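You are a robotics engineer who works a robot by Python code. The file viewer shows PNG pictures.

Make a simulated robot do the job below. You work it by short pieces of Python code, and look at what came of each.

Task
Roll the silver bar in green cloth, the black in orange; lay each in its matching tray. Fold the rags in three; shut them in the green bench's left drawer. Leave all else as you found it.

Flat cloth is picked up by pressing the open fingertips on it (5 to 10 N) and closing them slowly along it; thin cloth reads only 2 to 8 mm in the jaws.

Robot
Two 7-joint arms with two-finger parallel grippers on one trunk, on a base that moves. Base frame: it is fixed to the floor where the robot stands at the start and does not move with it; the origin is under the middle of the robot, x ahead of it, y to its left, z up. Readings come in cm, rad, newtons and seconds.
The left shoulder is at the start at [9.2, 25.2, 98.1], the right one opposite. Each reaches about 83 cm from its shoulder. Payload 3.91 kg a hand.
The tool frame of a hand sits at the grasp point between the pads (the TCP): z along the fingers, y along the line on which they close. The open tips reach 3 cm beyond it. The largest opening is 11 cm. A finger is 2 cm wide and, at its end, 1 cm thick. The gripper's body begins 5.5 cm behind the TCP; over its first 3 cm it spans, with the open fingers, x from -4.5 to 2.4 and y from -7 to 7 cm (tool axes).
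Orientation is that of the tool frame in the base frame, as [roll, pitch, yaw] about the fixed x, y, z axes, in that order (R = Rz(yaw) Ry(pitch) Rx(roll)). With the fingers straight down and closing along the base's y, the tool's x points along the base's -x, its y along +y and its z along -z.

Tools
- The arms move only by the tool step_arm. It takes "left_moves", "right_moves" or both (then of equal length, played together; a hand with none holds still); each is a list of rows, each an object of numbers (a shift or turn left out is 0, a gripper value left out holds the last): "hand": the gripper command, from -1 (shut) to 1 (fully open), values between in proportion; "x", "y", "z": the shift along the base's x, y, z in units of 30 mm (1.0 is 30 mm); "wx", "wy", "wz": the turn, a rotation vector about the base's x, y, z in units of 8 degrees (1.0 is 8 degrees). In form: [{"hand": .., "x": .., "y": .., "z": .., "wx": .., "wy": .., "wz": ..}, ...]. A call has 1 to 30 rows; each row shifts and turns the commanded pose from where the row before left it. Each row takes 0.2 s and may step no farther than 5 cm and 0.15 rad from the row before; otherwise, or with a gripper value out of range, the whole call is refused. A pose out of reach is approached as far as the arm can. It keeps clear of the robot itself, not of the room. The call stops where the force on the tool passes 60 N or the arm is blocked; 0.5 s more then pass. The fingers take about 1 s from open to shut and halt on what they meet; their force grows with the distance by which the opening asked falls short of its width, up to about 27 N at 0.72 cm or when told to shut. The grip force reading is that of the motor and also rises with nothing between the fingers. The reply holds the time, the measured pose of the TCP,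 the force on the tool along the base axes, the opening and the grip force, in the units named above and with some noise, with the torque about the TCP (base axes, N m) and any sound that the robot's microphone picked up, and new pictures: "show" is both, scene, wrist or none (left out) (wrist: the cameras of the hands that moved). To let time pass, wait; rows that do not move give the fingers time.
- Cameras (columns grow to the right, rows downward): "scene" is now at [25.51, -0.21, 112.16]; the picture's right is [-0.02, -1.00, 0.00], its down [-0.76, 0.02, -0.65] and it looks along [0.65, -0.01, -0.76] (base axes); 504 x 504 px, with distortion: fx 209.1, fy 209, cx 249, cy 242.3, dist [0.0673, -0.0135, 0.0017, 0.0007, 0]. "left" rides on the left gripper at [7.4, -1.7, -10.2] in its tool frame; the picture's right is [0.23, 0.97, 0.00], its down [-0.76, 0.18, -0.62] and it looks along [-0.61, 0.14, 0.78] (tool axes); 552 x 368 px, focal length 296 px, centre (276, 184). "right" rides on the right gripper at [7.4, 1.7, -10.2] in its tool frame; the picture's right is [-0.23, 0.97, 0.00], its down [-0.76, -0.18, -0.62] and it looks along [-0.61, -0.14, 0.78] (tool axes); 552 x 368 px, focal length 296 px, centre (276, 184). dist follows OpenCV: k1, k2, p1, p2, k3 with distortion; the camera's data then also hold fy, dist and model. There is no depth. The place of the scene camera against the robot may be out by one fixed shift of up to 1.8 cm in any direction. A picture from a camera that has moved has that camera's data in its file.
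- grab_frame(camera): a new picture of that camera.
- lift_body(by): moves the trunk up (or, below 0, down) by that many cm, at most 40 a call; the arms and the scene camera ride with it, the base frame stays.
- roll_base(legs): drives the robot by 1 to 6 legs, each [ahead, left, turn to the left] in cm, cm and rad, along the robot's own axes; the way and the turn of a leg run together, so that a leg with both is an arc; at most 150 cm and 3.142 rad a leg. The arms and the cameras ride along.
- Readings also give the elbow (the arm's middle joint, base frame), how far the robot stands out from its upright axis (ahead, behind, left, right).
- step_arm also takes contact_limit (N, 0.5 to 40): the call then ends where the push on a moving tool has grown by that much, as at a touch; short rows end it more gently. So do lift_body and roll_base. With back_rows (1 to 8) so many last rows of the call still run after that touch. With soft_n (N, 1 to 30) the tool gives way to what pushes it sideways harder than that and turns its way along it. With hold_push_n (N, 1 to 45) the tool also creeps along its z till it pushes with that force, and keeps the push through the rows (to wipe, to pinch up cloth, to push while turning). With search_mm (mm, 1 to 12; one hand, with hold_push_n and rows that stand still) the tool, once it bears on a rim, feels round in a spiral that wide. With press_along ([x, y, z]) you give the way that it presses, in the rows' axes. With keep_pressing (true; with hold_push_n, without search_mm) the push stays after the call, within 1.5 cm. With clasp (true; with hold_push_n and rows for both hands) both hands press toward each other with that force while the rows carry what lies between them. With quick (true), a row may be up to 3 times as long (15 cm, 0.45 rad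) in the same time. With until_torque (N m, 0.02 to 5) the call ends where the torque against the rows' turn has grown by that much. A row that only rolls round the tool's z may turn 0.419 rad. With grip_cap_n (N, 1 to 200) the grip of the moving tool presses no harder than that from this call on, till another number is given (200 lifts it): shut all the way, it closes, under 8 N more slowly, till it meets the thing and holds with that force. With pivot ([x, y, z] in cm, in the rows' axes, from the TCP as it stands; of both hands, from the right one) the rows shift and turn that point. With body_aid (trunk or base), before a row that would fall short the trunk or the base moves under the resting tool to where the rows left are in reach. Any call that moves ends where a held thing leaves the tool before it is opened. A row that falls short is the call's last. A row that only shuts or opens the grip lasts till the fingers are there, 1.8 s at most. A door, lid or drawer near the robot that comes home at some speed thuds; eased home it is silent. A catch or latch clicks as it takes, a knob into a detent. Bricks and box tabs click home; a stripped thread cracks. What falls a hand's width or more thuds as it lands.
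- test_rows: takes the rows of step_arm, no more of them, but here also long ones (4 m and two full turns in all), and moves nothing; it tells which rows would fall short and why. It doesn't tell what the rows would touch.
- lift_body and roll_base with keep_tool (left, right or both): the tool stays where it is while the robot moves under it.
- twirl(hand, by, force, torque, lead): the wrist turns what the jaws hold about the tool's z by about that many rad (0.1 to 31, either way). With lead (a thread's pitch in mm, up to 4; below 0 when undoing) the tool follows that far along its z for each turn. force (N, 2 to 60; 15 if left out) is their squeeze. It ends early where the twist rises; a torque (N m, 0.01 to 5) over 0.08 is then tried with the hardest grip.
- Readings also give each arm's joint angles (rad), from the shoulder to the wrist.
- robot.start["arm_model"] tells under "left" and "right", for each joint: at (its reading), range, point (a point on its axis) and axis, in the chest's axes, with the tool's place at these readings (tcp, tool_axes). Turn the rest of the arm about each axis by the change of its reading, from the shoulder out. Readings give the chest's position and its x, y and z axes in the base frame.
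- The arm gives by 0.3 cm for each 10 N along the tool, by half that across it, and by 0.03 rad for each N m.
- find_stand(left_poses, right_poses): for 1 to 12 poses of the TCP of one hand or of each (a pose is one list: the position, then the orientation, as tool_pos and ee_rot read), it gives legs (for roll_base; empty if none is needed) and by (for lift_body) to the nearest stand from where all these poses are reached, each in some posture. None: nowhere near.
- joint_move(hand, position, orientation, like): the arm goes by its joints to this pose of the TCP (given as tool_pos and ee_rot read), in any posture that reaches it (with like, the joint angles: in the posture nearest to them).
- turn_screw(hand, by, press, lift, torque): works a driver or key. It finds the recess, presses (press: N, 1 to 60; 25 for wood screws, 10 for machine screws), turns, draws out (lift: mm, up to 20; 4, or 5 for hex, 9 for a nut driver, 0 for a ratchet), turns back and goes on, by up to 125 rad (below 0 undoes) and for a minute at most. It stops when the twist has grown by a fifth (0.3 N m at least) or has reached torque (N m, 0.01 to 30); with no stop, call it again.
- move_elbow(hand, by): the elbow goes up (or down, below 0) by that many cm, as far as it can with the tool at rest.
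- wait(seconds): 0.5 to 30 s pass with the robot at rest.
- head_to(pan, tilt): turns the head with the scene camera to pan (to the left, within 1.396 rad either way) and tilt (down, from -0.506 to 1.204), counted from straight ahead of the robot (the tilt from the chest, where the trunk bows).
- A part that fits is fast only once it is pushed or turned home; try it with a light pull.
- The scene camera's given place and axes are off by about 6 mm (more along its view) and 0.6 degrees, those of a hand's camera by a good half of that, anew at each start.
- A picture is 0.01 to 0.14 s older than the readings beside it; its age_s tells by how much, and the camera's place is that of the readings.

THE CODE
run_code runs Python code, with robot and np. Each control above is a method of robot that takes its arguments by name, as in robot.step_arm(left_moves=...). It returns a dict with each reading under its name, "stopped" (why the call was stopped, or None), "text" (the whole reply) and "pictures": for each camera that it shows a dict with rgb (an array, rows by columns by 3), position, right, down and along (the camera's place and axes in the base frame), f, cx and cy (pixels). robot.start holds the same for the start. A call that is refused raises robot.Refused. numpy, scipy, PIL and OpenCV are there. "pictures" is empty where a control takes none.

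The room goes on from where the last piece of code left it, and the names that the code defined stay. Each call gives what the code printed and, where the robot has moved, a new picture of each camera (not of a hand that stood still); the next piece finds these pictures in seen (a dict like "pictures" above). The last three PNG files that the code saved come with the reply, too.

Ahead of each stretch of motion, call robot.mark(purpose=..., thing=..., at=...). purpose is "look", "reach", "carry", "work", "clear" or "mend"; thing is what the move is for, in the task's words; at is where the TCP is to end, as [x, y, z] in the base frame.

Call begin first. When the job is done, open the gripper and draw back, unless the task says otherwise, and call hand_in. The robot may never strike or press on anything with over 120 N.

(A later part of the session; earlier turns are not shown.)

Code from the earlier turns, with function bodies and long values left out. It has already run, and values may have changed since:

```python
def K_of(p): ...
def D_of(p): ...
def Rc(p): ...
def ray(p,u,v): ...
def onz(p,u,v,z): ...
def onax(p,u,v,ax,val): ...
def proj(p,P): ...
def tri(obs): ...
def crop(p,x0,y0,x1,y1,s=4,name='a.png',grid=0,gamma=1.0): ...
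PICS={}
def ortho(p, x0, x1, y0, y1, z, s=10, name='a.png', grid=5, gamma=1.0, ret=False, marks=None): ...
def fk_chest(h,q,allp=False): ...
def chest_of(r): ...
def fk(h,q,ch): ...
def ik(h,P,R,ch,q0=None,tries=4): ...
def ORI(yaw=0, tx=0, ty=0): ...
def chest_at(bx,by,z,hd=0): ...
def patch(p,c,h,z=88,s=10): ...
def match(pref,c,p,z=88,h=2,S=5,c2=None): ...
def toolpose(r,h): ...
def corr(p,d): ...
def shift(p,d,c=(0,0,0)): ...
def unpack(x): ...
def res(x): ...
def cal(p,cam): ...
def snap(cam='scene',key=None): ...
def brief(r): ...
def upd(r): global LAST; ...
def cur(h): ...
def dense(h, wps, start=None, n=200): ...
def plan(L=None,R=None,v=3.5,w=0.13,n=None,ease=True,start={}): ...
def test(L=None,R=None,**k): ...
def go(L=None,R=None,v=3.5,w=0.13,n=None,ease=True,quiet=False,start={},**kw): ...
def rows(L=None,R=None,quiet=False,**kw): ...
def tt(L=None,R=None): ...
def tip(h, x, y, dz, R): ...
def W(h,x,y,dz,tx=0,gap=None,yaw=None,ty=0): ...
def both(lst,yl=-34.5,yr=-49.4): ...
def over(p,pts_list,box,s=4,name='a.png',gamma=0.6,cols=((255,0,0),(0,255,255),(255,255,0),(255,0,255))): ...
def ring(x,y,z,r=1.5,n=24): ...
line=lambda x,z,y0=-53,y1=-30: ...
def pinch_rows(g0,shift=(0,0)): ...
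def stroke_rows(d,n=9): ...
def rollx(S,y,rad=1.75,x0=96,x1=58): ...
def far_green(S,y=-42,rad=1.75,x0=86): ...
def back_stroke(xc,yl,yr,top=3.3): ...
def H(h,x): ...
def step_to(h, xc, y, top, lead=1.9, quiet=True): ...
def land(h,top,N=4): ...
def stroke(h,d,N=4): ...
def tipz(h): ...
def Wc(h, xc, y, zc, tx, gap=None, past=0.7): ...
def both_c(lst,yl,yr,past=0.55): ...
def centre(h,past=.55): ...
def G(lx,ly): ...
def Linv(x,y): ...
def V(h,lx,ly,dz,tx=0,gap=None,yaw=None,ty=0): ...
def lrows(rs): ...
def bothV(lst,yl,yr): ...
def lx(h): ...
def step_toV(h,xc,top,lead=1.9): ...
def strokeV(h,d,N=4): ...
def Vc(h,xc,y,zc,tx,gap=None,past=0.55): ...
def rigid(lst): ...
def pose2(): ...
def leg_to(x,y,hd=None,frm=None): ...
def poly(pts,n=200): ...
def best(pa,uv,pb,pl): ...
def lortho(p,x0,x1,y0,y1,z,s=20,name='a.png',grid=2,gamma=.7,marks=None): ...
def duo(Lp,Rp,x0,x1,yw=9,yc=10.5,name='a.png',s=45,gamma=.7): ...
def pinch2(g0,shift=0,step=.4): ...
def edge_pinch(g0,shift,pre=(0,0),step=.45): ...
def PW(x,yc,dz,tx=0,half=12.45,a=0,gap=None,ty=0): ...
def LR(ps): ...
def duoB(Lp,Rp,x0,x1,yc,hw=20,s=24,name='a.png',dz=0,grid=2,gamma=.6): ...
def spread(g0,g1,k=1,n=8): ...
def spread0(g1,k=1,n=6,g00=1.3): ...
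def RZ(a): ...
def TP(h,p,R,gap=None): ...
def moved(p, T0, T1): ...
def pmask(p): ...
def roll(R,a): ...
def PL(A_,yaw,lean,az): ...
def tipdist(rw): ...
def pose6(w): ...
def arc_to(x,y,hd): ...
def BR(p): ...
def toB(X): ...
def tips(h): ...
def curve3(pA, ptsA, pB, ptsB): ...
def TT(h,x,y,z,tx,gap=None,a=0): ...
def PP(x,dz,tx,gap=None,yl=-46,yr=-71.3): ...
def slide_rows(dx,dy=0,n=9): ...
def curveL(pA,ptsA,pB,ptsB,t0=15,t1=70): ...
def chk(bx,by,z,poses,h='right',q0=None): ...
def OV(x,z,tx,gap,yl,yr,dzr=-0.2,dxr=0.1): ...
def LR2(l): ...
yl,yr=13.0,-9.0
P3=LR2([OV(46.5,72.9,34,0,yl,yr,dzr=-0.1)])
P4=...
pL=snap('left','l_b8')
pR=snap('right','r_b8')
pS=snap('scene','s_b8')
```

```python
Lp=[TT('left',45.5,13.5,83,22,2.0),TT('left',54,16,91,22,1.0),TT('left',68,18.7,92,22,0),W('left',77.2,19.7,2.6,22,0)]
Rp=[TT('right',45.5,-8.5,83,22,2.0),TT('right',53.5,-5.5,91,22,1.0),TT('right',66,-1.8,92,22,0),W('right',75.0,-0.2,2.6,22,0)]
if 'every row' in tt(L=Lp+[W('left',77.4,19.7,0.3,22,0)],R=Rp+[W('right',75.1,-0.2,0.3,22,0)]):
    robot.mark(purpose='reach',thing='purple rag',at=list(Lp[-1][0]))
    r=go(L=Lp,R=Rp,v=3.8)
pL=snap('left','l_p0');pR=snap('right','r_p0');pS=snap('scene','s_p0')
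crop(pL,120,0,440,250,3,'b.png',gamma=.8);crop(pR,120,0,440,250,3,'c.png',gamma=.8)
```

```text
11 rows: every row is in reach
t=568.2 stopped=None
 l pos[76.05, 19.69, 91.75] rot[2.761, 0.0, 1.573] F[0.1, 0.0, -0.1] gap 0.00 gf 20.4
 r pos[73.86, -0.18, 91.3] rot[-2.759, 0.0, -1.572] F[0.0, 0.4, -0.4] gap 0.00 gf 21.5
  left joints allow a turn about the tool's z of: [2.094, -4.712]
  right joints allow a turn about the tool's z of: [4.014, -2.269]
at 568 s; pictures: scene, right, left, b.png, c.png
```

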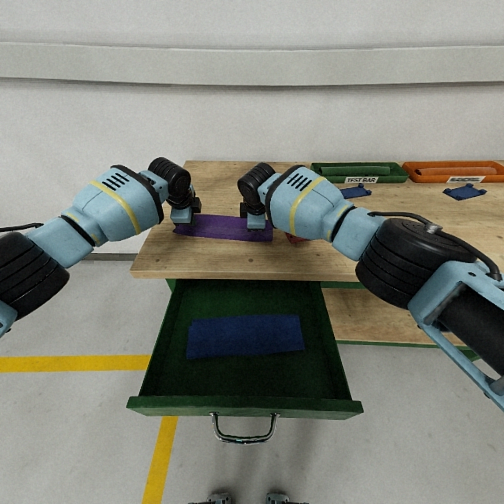

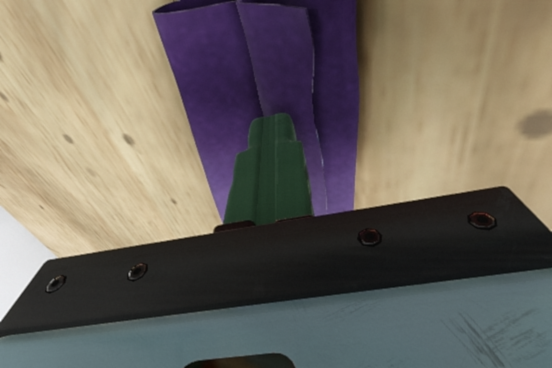

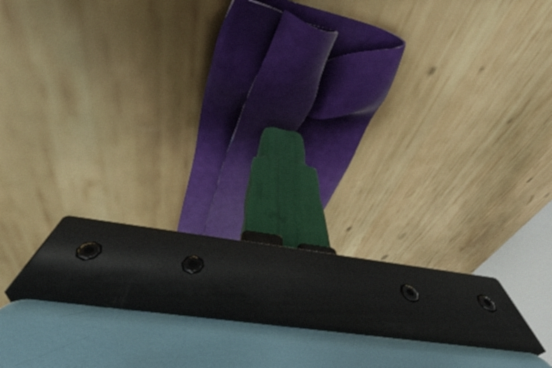

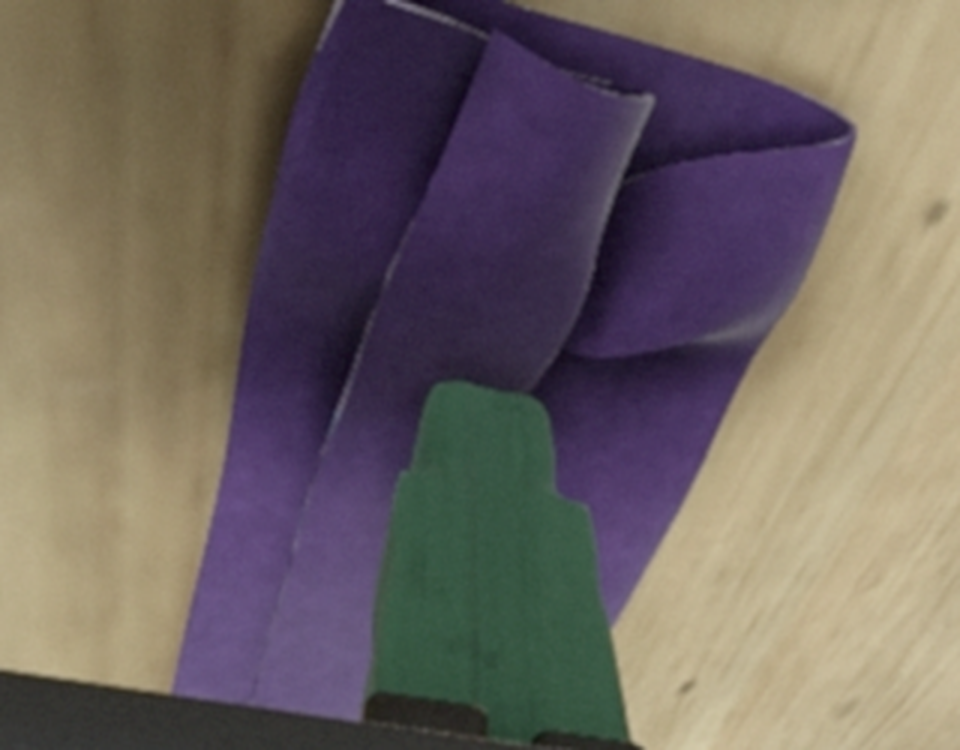

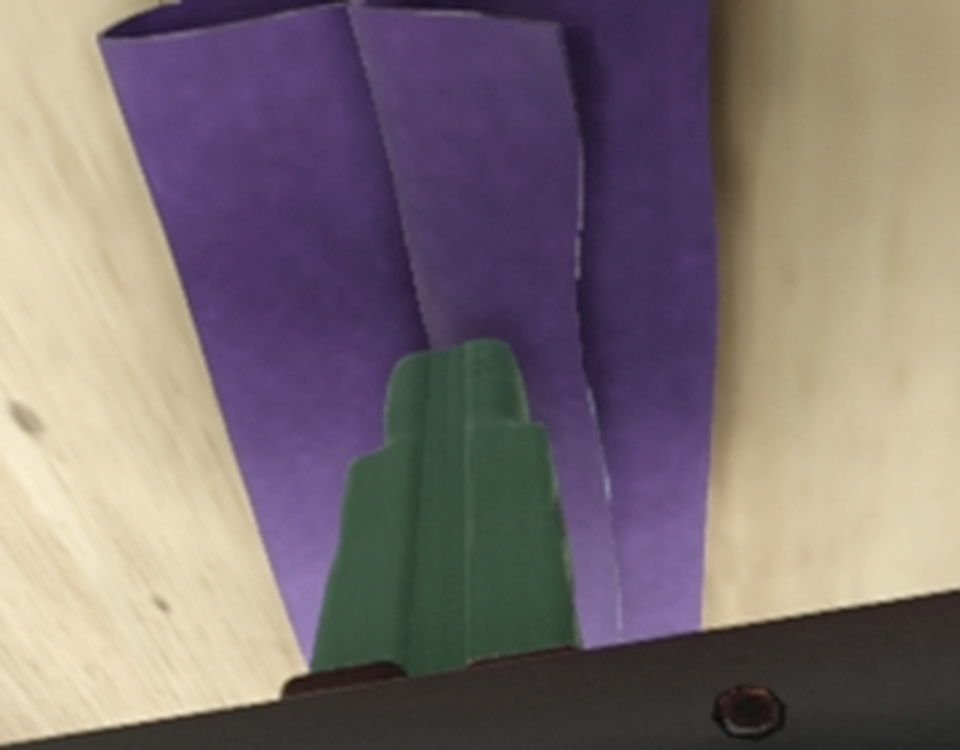

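```python
r=go(L=[W('left',77.3,19.7,0.8,22,0)],R=[W('right',75.0,-0.2,0.8,22,0)],v=1.2)
robot.mark(purpose='work',thing='purple rag: slide it to the bench edge',at=[61,19.7,89.6])
r=rows(L=slide_rows(-14.4,0,12),R=slide_rows(-12.2,-0.1,12),hold_push_n=3,press_along=[0,0,-1])
print(tips('left'),tips('right'))
pL=snap('left','l_p1');pR=snap('right','r_p1');pS=snap('scene','s_p1')
crop(pL,120,0,440,250,3,'b.png',gamma=.8);crop(pR,120,0,440,250,3,'c.png',gamma=.8)
ortho(pS,50,80,-15,32,86.5,20,'a.png',grid=5,gamma=0.8)
```

```text
t=569.5 stopped=None
 l pos[76.17, 19.7, 89.91] rot[2.759, 0.0, 1.574] F[0.0, 0.4, 2.4] gap 0.00 gf 20.3
 r pos[73.92, -0.2, 89.55] rot[-2.756, 0.0, -1.573] F[1.1, 0.1, 3.6] gap 0.00 gf 21.3
  left joints allow a turn about the tool's z of: [2.094, -4.712]
  right joints allow a turn about the tool's z of: [4.014, -2.269]
t=573.2 stopped=None
 l pos[61.76, 19.66, 89.8] rot[2.758, 0.0, 1.573] F[1.1, -0.2, 3.0] gap 0.00 gf 21.5
 r pos[61.74, -0.33, 89.35] rot[-2.756, 0.003, -1.571] F[1.1, 0.6, 3.1] gap 0.00 gf 21.6
  left joints allow a turn about the tool's z of: [2.618, -4.538]
  right joints allow a turn about the tool's z of: [4.014, -2.967]
[62.88 19.66 87.02] [62.87 -0.32 86.57]
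at 573 s; pictures: scene, right, left, b.png, c.png, a.png
```

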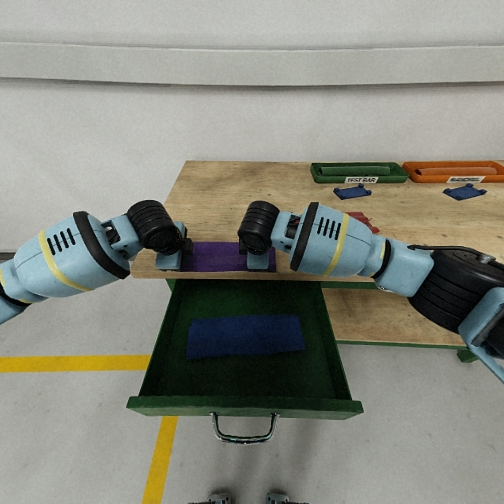

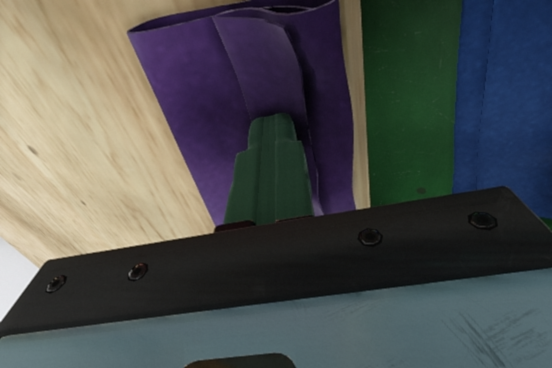

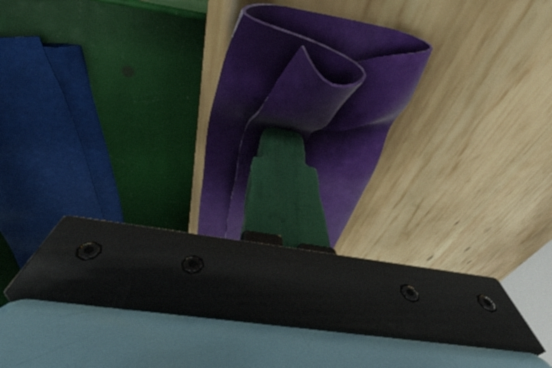

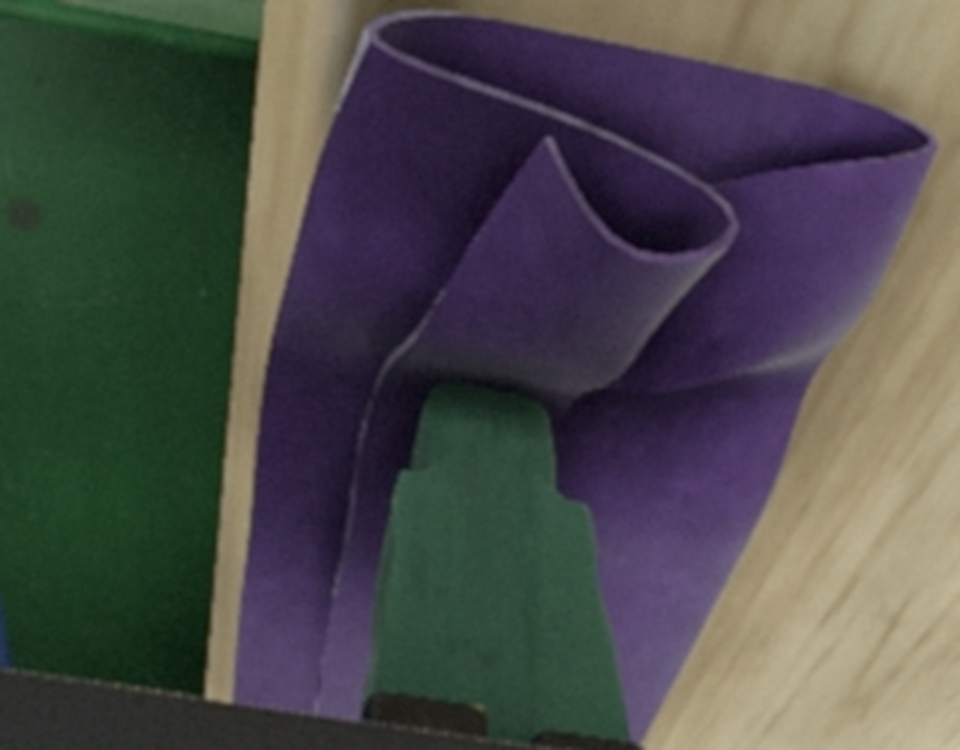

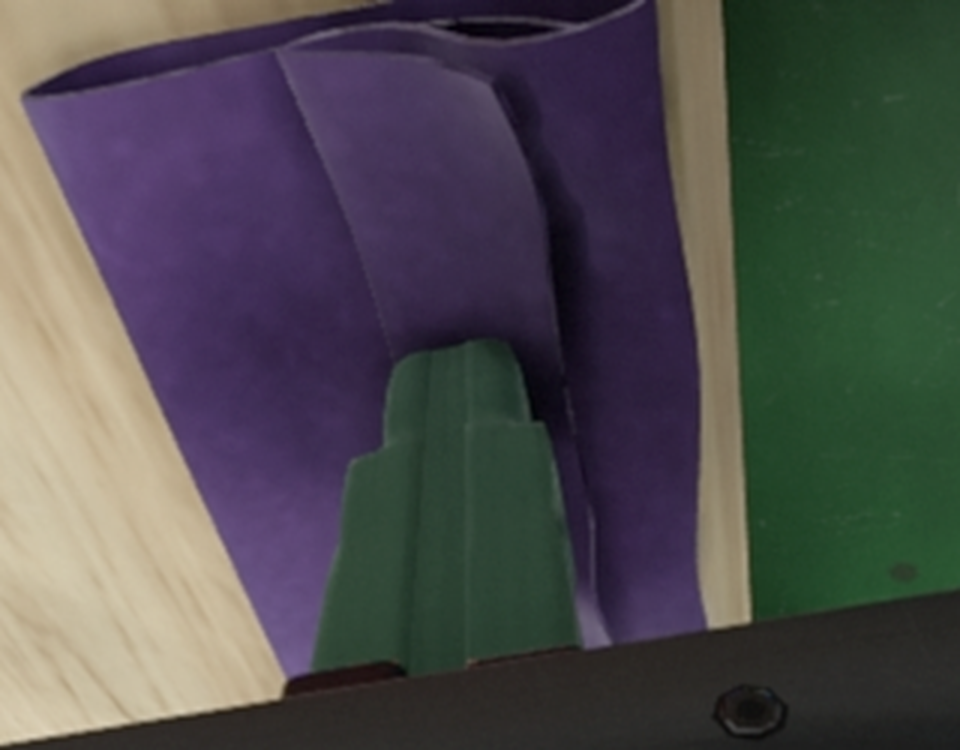

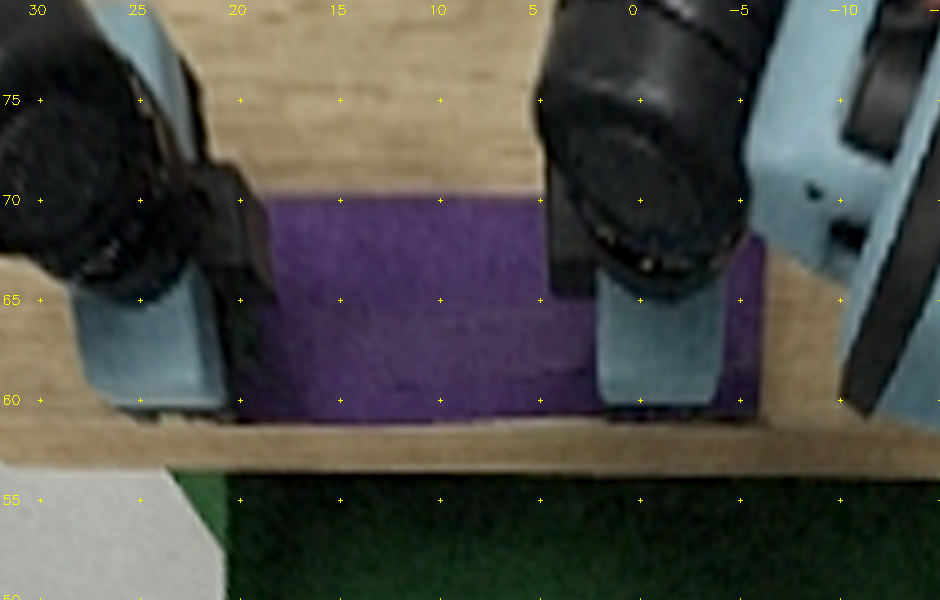

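```python
for nm,p,z,pts in [('L fold',pL,86.8,[(243,10),(213,100),(205,160),(199,230)]),('L edge',pL,86.3,[(208,2),(198,120),(189,230)]),('L hem',pL,87.2,[(248,125),(238,165),(227,230)]),
                   ('R fold',pR,86.3,[(339,3),(350,95),(353,150),(355,205)]),('R edge',pR,85.85,[(361,2),(366,100),(370,205)]),('R hem',pR,86.7,[(302,70),(309,130),(318,175)]),('R inner end',pR,86.3,[(322,7)])]:
    print(nm,[onz(p,u,v,z)[:2].round(2).tolist() for u,v in pts])
print(list(PICS.keys()))
crop(pR,220,0,370,50,7,'a.png',gamma=.5)
```

```text
L fold [[60.12, 25.24], [59.38, 21.74], [59.31, 18.64], [59.38, 13.58]]
L edge [[58.97, 25.19], [58.94, 20.51], [58.91, 13.12]]
L hem [[60.98, 20.81], [60.87, 18.56], [60.94, 13.72]]
R fold [[59.26, -5.37], [59.14, -1.91], [59.21, 0.89], [59.36, 4.61]]
R edge [[58.58, -5.19], [58.57, -1.43], [58.63, 4.95]]
R hem [[60.9, -3.3], [61.08, -0.47], [61.05, 2.25]]
R inner end [[59.88, -5.35]]
['s0', 'l0', 'r0', 's1', 's2', 'r1', 'l1', 's3', 's4', 's5', 's6', 's7', 'l2', 'r2', 's7c', 'r3', 's8', 's9', 'r4', 'r5', 'r6', 's10', 's11', 's12', 's13', 's14', 's15', 'l15', 'r15', 's16', 'l16', 'r16', 's_r0', 's_p0', 'l_p1', 's_p1', 's_p2', 'r_p2', 'l_p2', 's_p3', 'r_p3', 'l_p3', 's_p4', 'r_p4', 'l_p4', 's_p5', 'r_p5', 'l_p5', 's_p6', 'r_p6', 'l_p6', 's_p7', 's_p8', 's_b0', 's_b1', 'l_b2', 's_b2', 's_b3', 'r_b3', 'l_b3', 's_b4', 'r_b4', 'l_b4', 's_b5', 's_b6', 's_d0', 'l_d0', 'l_d1', 'r_d0', 's_d1', 'l_b0', 'r_b0', 'l_b1', 'r_b1', 'r_b2', 'l_b5', 'r_b5', 'l_b6', 'r_b6', 'l_b7', 'r_b7', 's_b7', 'l_b8', 'r_b8', 's_b8', 'l_p0', 'r_p0', 'r_p1']
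at 573 s; pictures: a.png
```

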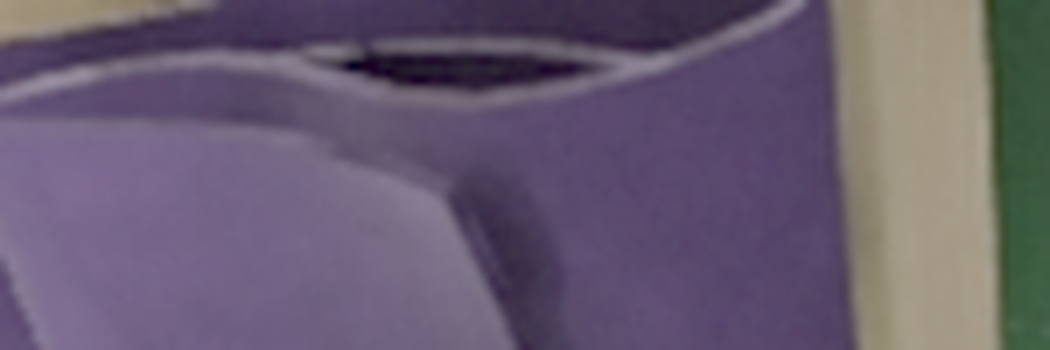

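```python
from PIL import Image
ims=[]
for k in ['s_p2','s_p3','s_p4','s_p5','s_p7','s_p8']:
    ortho(PICS[k],55,98,-15,33,86.4,10,'t.png',grid=5,gamma=0.6);ims.append(Image.open('t.png').copy())
w,h=ims[0].size;o=Image.new('RGB',(w*3,h*2))
for i,m in enumerate(ims):o.paste(m,((i%3)*w,(i//3)*h))
o.save('a.png')
import os;os.remove('t.png')
```

```text
at 573 s; pictures: a.png
```

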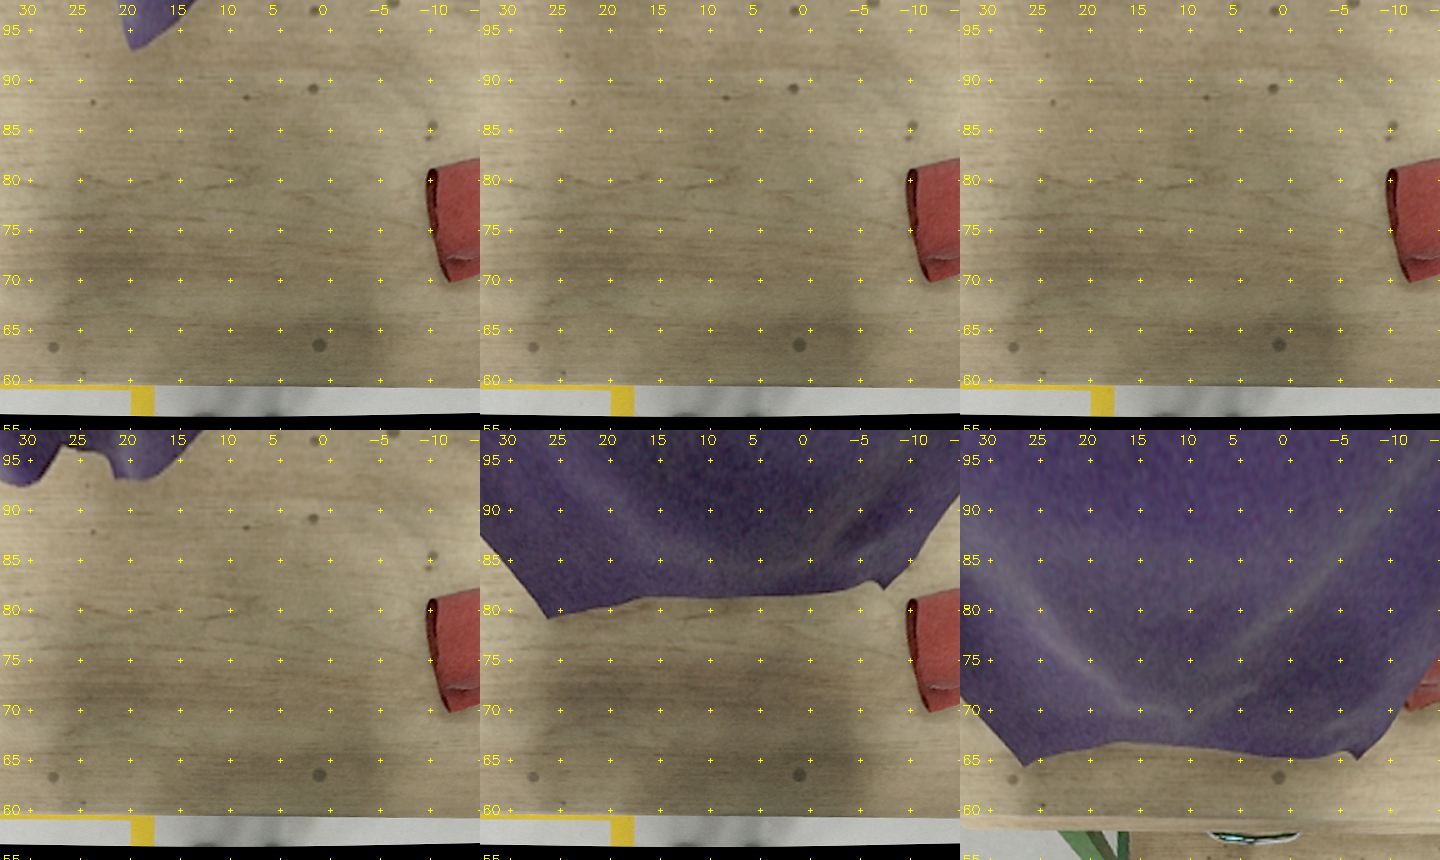

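```python
sl=[{}]+[dict(x=-d) for d in (0.4,0.75,0.75,0.35)]+[{}]
r=rows(L=sl,R=sl,hold_push_n=3,press_along=[0,0,-1])
pL=snap('left','l_p2b');pR=snap('right','r_p2b');pS=snap('scene','s_p2b')
crop(pL,120,0,440,250,3,'b.png',gamma=.6);crop(pR,120,0,440,250,3,'c.png',gamma=.6)
ortho(pS,50,80,-15,32,86.5,20,'a.png',grid=5,gamma=0.8)
```

```text
t=574.6 stopped=None
 l pos[59.51, 19.7, 89.78] rot[2.756, 0.0, 1.573] F[1.2, -0.2, 3.5] gap 0.00 gf 19.9
 r pos[59.48, -0.32, 89.32] rot[-2.756, 0.003, -1.571] F[1.2, 0.8, 3.4] gap 0.00 gf 21.0
  left joints allow a turn about the tool's z of: [2.793, -4.538]
  right joints allow a turn about the tool's z of: [4.014, -2.967]
at 575 s; pictures: scene, right, left, b.png, c.png, a.png
```

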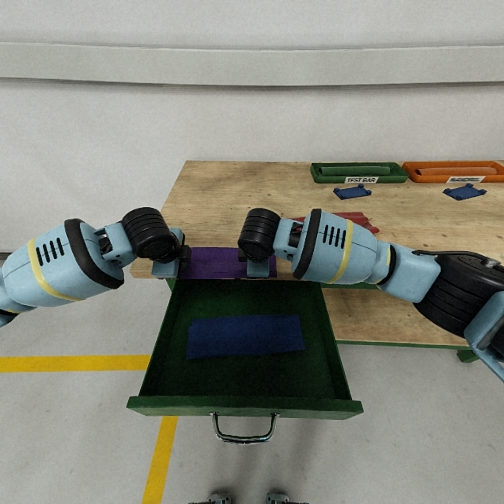

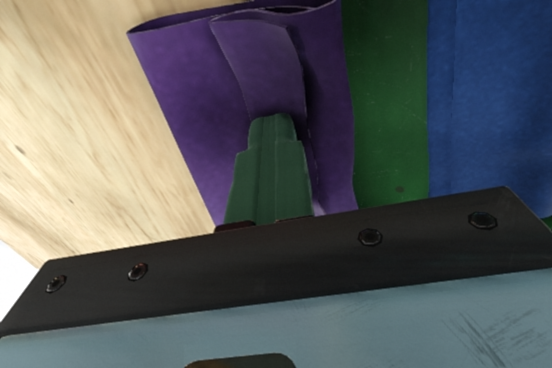

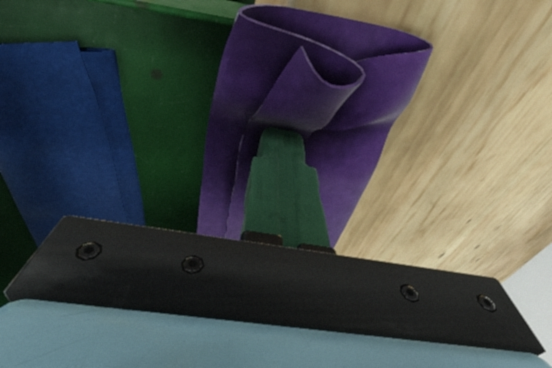

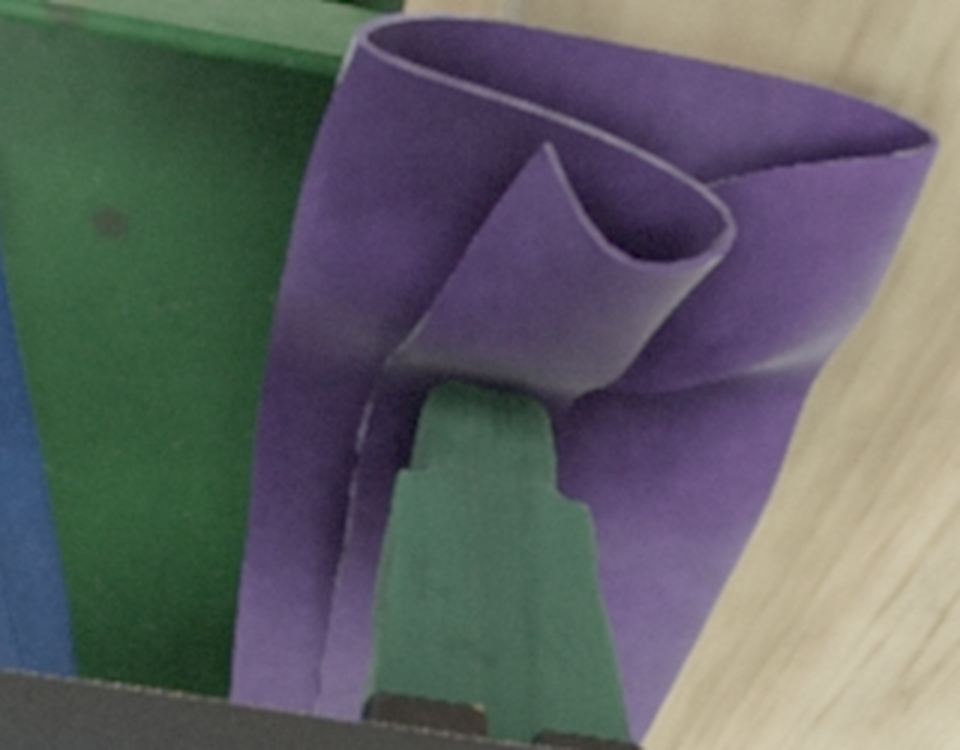

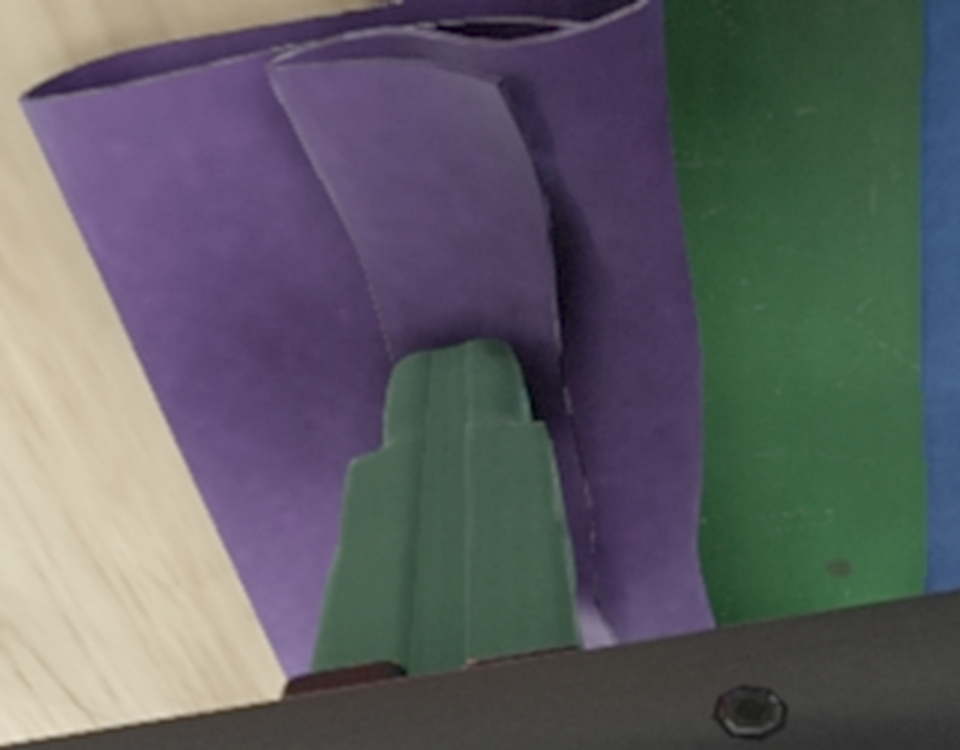

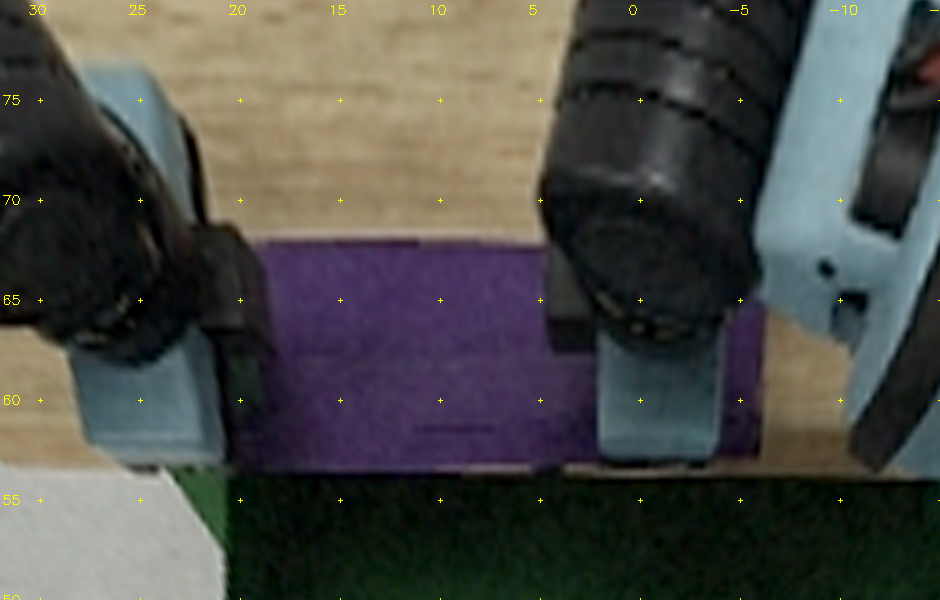

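```python
yl,yr=19.7,-0.6
def OP(x,z,tx,gap): return OV(x,z,tx,gap,yl,yr,dzr=-0.4,dxr=-0.3)
P=LR2([OP(60.5,89.6,24,0),OP(57,90.2,42,1.6),OP(54.6,88.2,58,3.0),OP(55.2,86.5,64,3.0)])
if 'every row' in tt(**P):
    robot.mark(purpose='reach',thing='purple rag: its overhanging fold',at=list(P['L'][-1][0]))
    r=go(**P,v=2.2)
pL=snap('left','l_p3b');pR=snap('right','r_p3b');pS=snap('scene','s_p3b')
crop(pL,160,0,400,250,4,'b.png',gamma=.6);crop(pR,160,0,400,250,4,'c.png',gamma=.6)
crop(pS,150,235,290,295,8,'a.png',grid=10,gamma=.6)
```

```text
6 rows: every row is in reach
t=577.3 stopped=None
 l pos[52.53, 19.69, 87.68] rot[2.028, 0.002, 1.576] F[0.1, 0.1, -0.1] gap 3.10 gf 0.1
 r pos[52.23, -0.56, 87.33] rot[-2.028, -0.001, -1.571] F[0.1, 0.5, -0.2] gap 2.89 gf 0.1
  left joints allow a turn about the tool's z of: [3.84, -4.014]
  right joints allow a turn about the tool's z of: [3.84, -4.014]
at 577 s; pictures: scene, right, left, b.png, c.png, a.png
```

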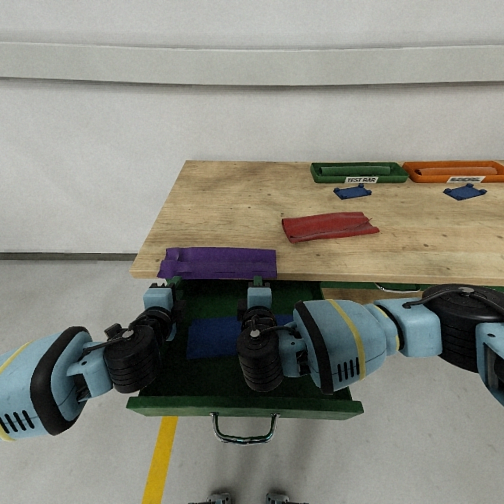

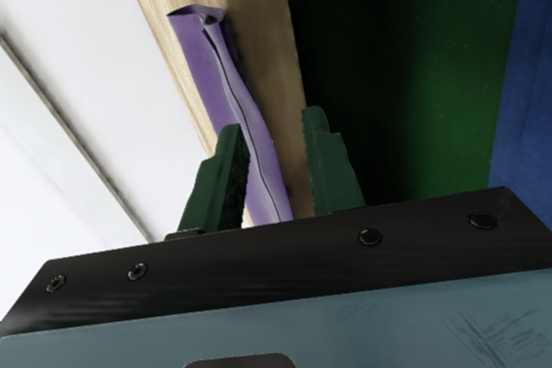

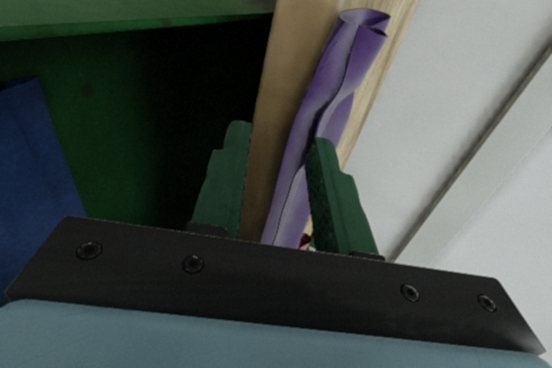

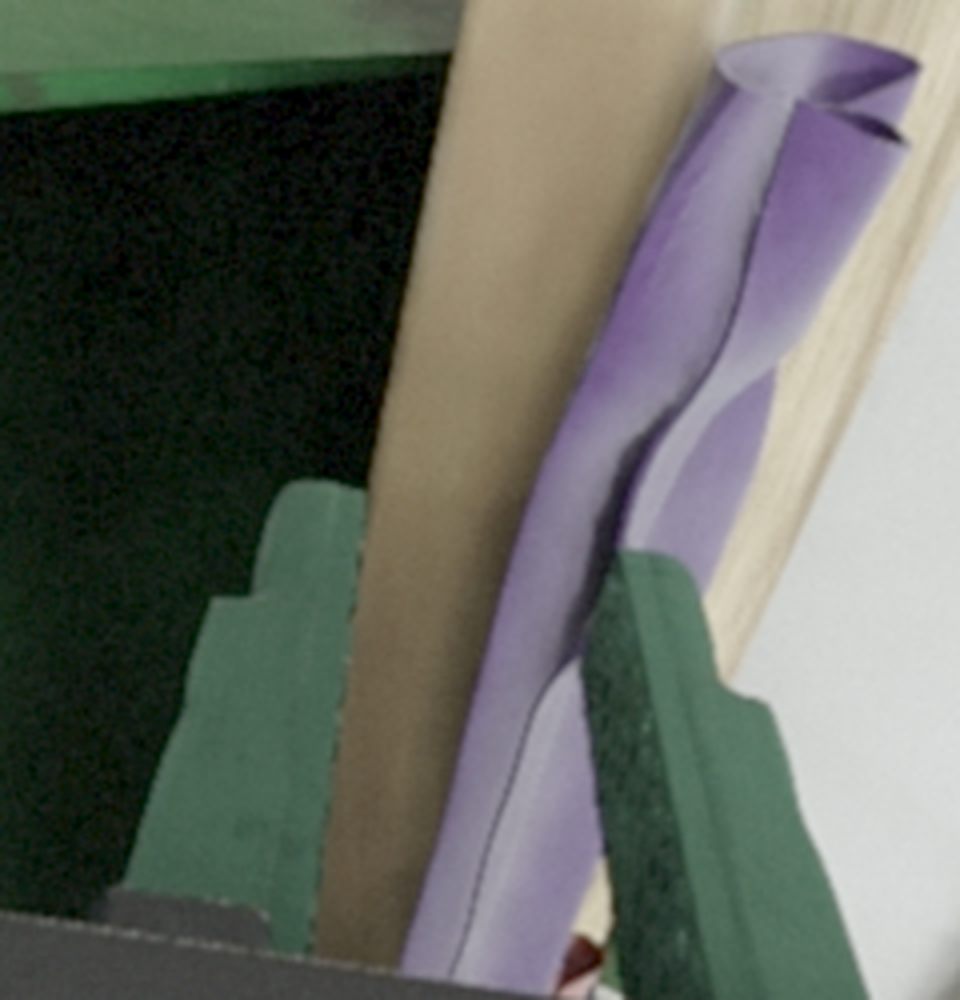

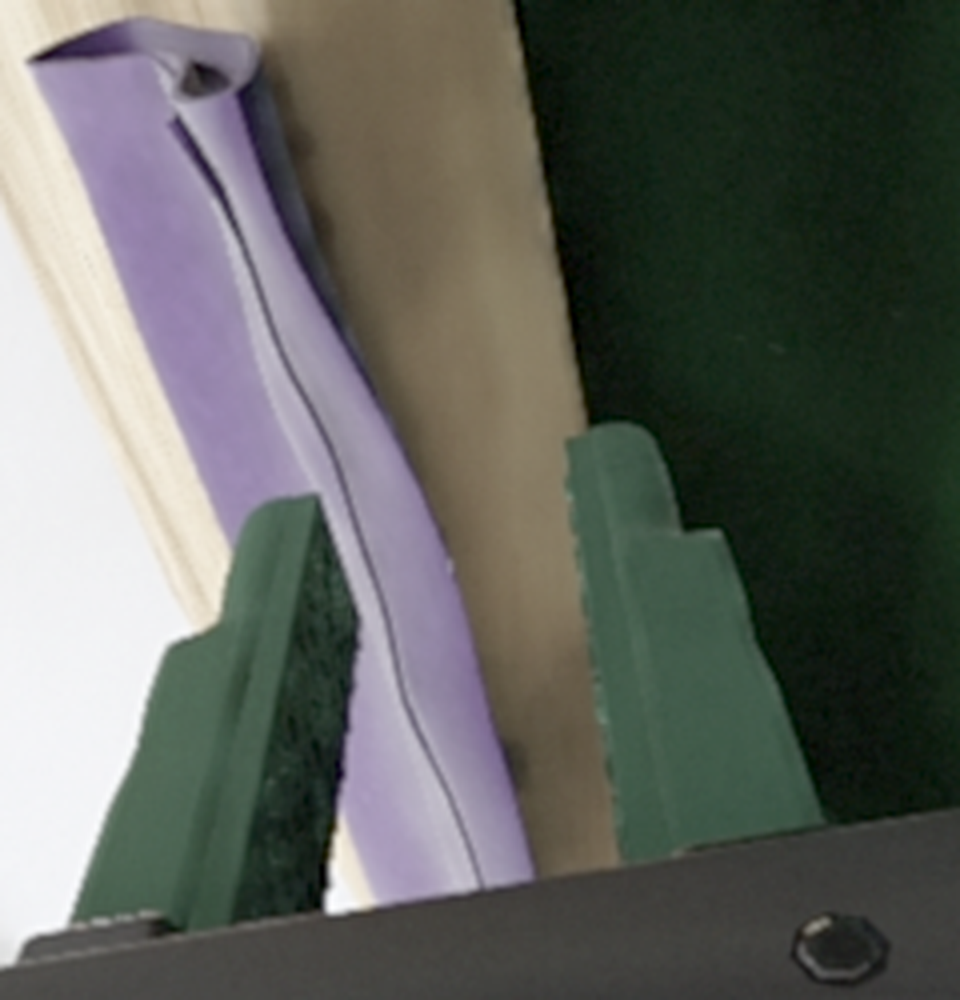

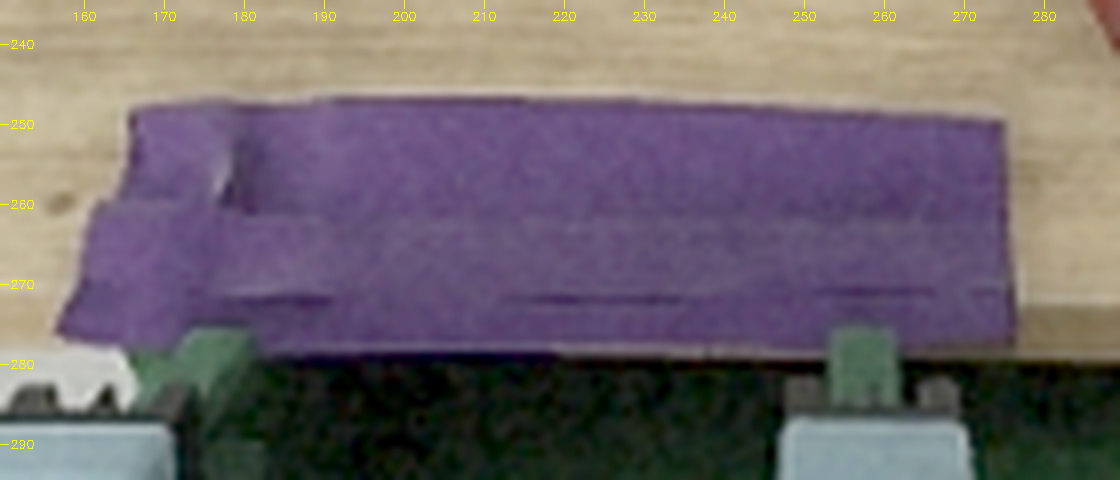

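```python
A=[(156,276),(165,278),(182,279),(200,278.3),(225,278),(250,277.6),(276.5,277.7)]
H=[(158,272),(176,272),(190,272),(215,272),(235,272),(255,271),(275,271)]
def cp(p,x0,y0,s,pts): return [(x0+u/s,y0+v/s) for u,v in pts]
print('L fold',curve3(pS,A,pL,cp(pL,160,0,4,[(716,62),(620,285),(545,445),(495,610),(440,830)])))
print('L hem',curve3(pS,H,pL,cp(pL,160,0,4,[(795,100),(735,310),(650,450),(600,600),(535,710),(480,870)])))
print('R fold',curve3(pS,A,pR,cp(pR,160,0,4,[(262,55),(330,280),(400,450),(452,570),(500,740)])))
print('R hem',curve3(pS,H,pR,cp(pR,160,0,4,[(175,120),(265,320),(330,455),(385,620),(450,800)])))
B=[(150,278.2),(276,279.7),(290,279.9)]
print('lower edge L',curve3(pS,B,pL,cp(pL,160,0,4,[(447,60),(405,300),(370,485)])),'R',curve3(pS,B,pR,cp(pR,160,0,4,[(517,5),(550,200),(587,420)])))
for h,p in(('L',pL),('R',pR)):
    print(h,[onax(p,u,v,0,58.9 if h=='L' else 58.55).round(2) for u,v in cp(p,160,0,4,[(447,60),(370,485)] if h=='L' else [(517,5),(587,420)])])
```

```text
L fold [[56.84 25.7  86.99]
 [56.34 23.37 86.84]
 [56.4  21.2  86.52]
 [56.24 18.77 86.55]
 [56.35 14.55 86.69]]
L hem [[57.57 25.53 87.79]
 [57.42 23.28 88.01]
 [57.76 21.13 87.55]
 [57.72 18.77 87.61]
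 [58.06 16.26 87.15]
 [58.07 12.55 87.14]]
R fold [[57.03 -5.89 86.22]
 [57.   -3.38 86.22]
 [57.22 -0.84 85.88]
 [57.44  1.39 85.55]
 [57.34  4.73 85.56]]
R hem [[58.6  -5.35 87.07]
 [58.8  -2.68 86.76]
 [59.02 -0.4  86.42]
 [58.79  2.53 86.46]
 [58.67  6.58 86.38]]
lower edge L [[58.88 24.54 82.99]
 [58.71 21.41 83.16]
 [58.59 18.45 83.27]] R [[59.4  -5.2  81.81]
 [59.4  -2.6  81.83]
 [59.37  0.99 81.88]]
L [array([58.9 , 24.53, 82.98]), array([58.9 , 18.28, 83.13])]
R [array([58.55, -5.32, 82.24]), array([58.55,  0.57, 82.3 ])]
at 577 s; pictures: none, as the robot has not moved
```

```python
print([onax(pL,u,v,0,57.05).round(2) for u,v in cp(pL,160,0,4,[(545,445),(495,610)])],[onax(pL,u,v,0,58.55).round(2) for u,v in cp(pL,160,0,4,[(650,450),(600,600)])])
print([onax(pR,u,v,0,56.95).round(2) for u,v in cp(pR,160,0,4,[(400,450),(452,570)])],[onax(pR,u,v,0,58.75).round(2) for u,v in cp(pR,160,0,4,[(330,455),(385,620)])])
Lp=[TT('left',58.15,yl,86.55,64,2.8)];Rp=[TT('right',58.15,yr,86.1,64,2.8)]
r=go(L=Lp,R=Rp,v=1.2)
pL=snap('left','l_p4b');pR=snap('right','r_p4b')
crop(pL,200,40,380,230,5,'b.png',gamma=.6);crop(pR,180,30,360,220,5,'c.png',gamma=.6)
```

```text
[array([57.05, 20.92, 86.33]), array([57.05, 18.27, 86.32])] [array([58.55, 20.82, 87.39]), array([58.55, 18.31, 87.45])]
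[array([56.95, -0.97, 85.97]), array([56.95,  1.1 , 85.71])] [array([58.75, -0.52, 86.49]), array([58.75,  2.5 , 86.47])]
t=578.8 stopped=None
 l pos[55.44, 19.69, 87.9] rot[2.023, -0.003, 1.567] F[0.1, 0.0, 0.1] gap 2.81 gf 0.0
 r pos[55.53, -0.61, 87.38] rot[-2.028, 0.0, -1.571] F[0.2, 0.3, -0.4] gap 2.89 gf 0.0
  left joints allow a turn about the tool's z of: [3.84, -3.84]
  right joints allow a turn about the tool's z of: [3.84, -4.014]
at 579 s; pictures: scene, right, left, b.png, c.png
```

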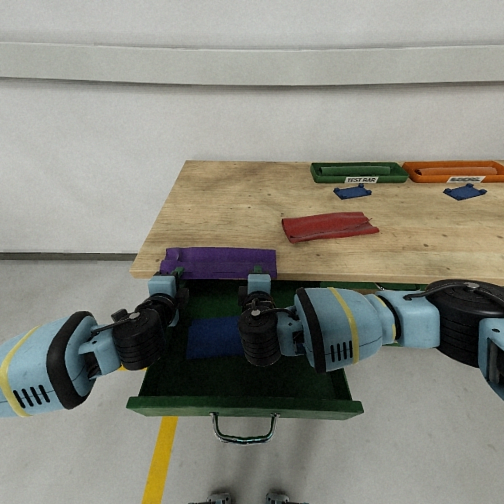

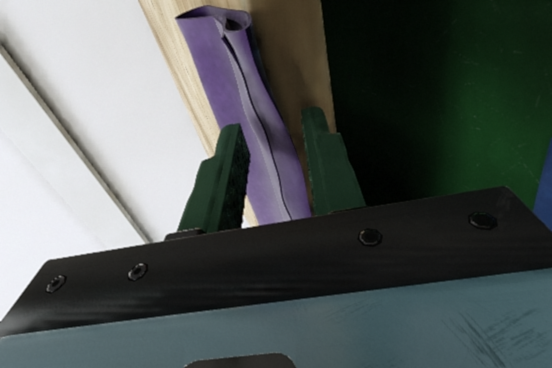

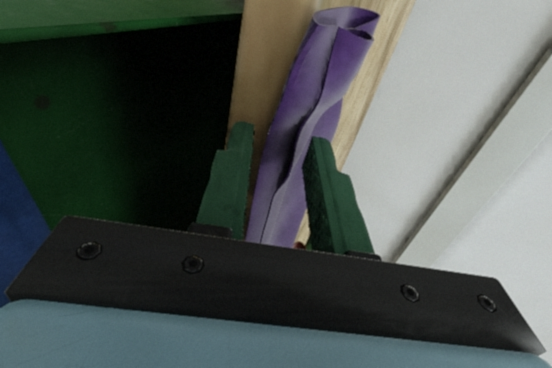

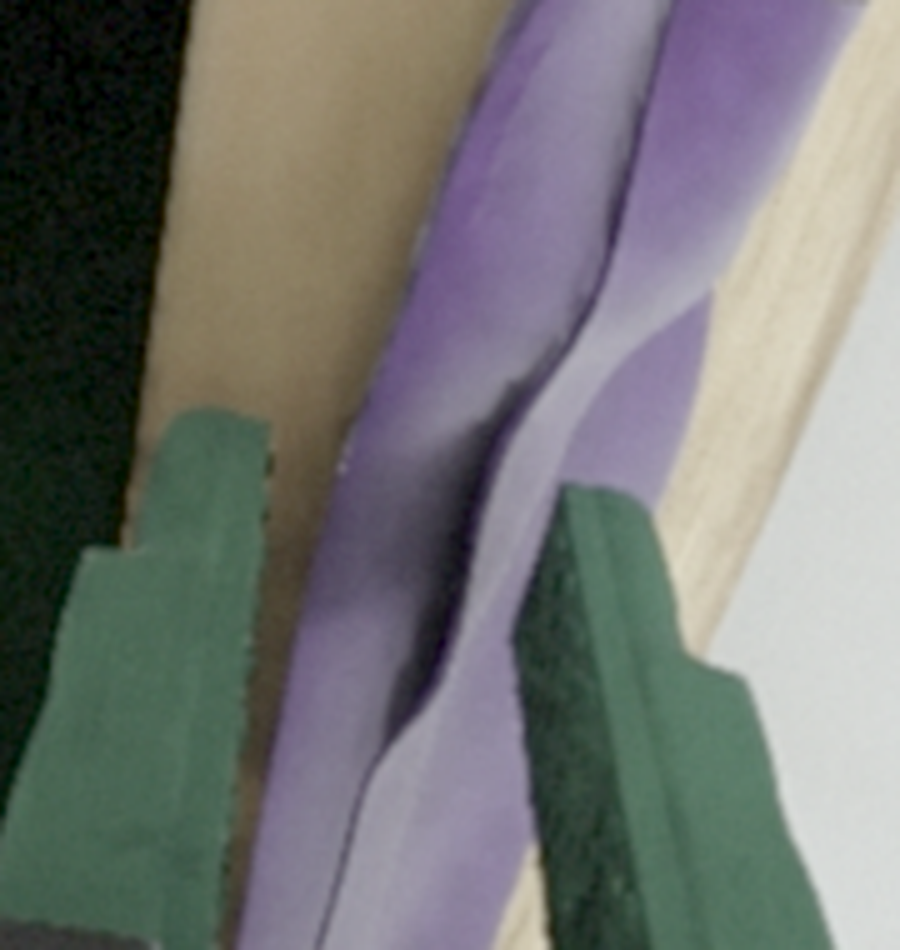

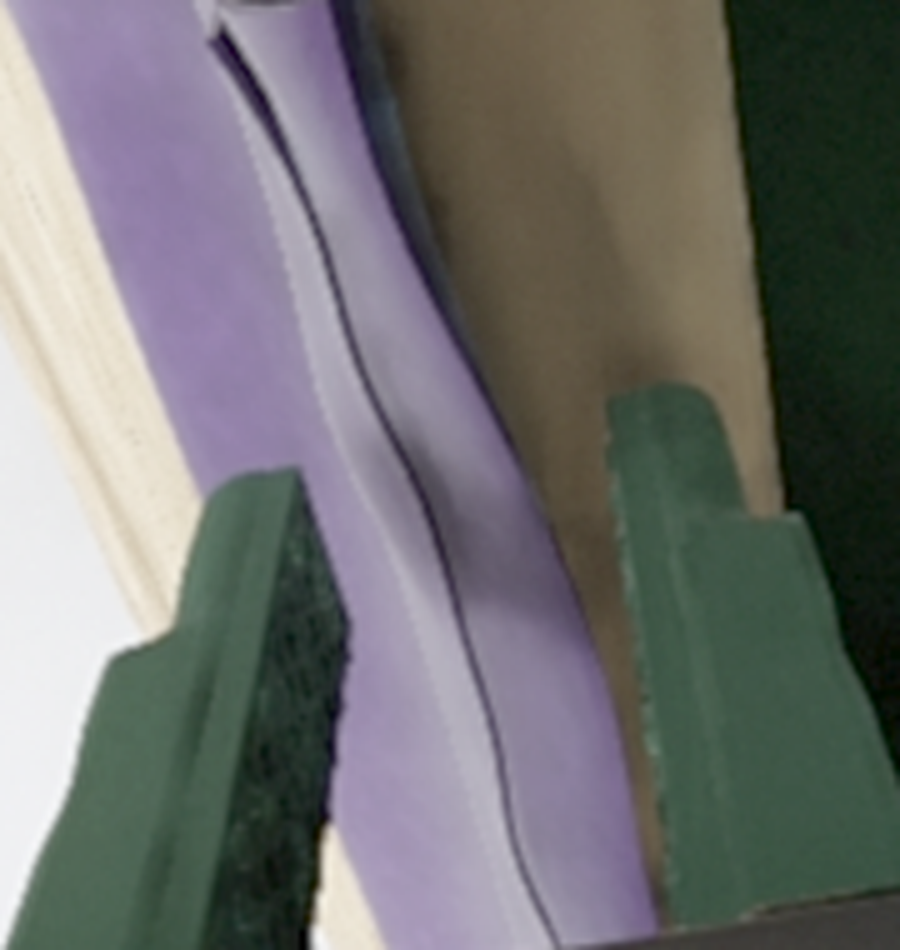

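```python
robot.mark(purpose='reach',thing='purple rag: grip its fold',at=[55.5,19.7,88])
gl=[dict(gap=2.0,z=0.0,x=-0.05),dict(gap=1.3,z=0.1,x=0.05),dict(gap=0)]
gr=[dict(gap=2.0,z=0.0,x=0.05),dict(gap=1.3,z=0.1,x=0.15),dict(gap=0)]
r=rows(L=gl,R=gr)
pL=snap('left','l_p5b');pR=snap('right','r_p5b')
crop(pL,210,0,400,230,4,'b.png',gamma=.6);crop(pR,160,0,350,230,4,'c.png',gamma=.6)
```

```text
t=579.9 stopped=None
 l pos[55.43, 19.68, 88.06] rot[2.021, -0.004, 1.567] F[0.2, -0.1, 0.8] gap 0.24 gf 27.1
 r pos[55.74, -0.62, 87.55] rot[-2.019, 0.0, -1.57] F[0.5, 0.3, 1.6] gap 0.38 gf 27.0
  left joints allow a turn about the tool's z of: [3.84, -3.84]
  right joints allow a turn about the tool's z of: [3.84, -4.014]
at 580 s; pictures: scene, right, left, b.png, c.png
```

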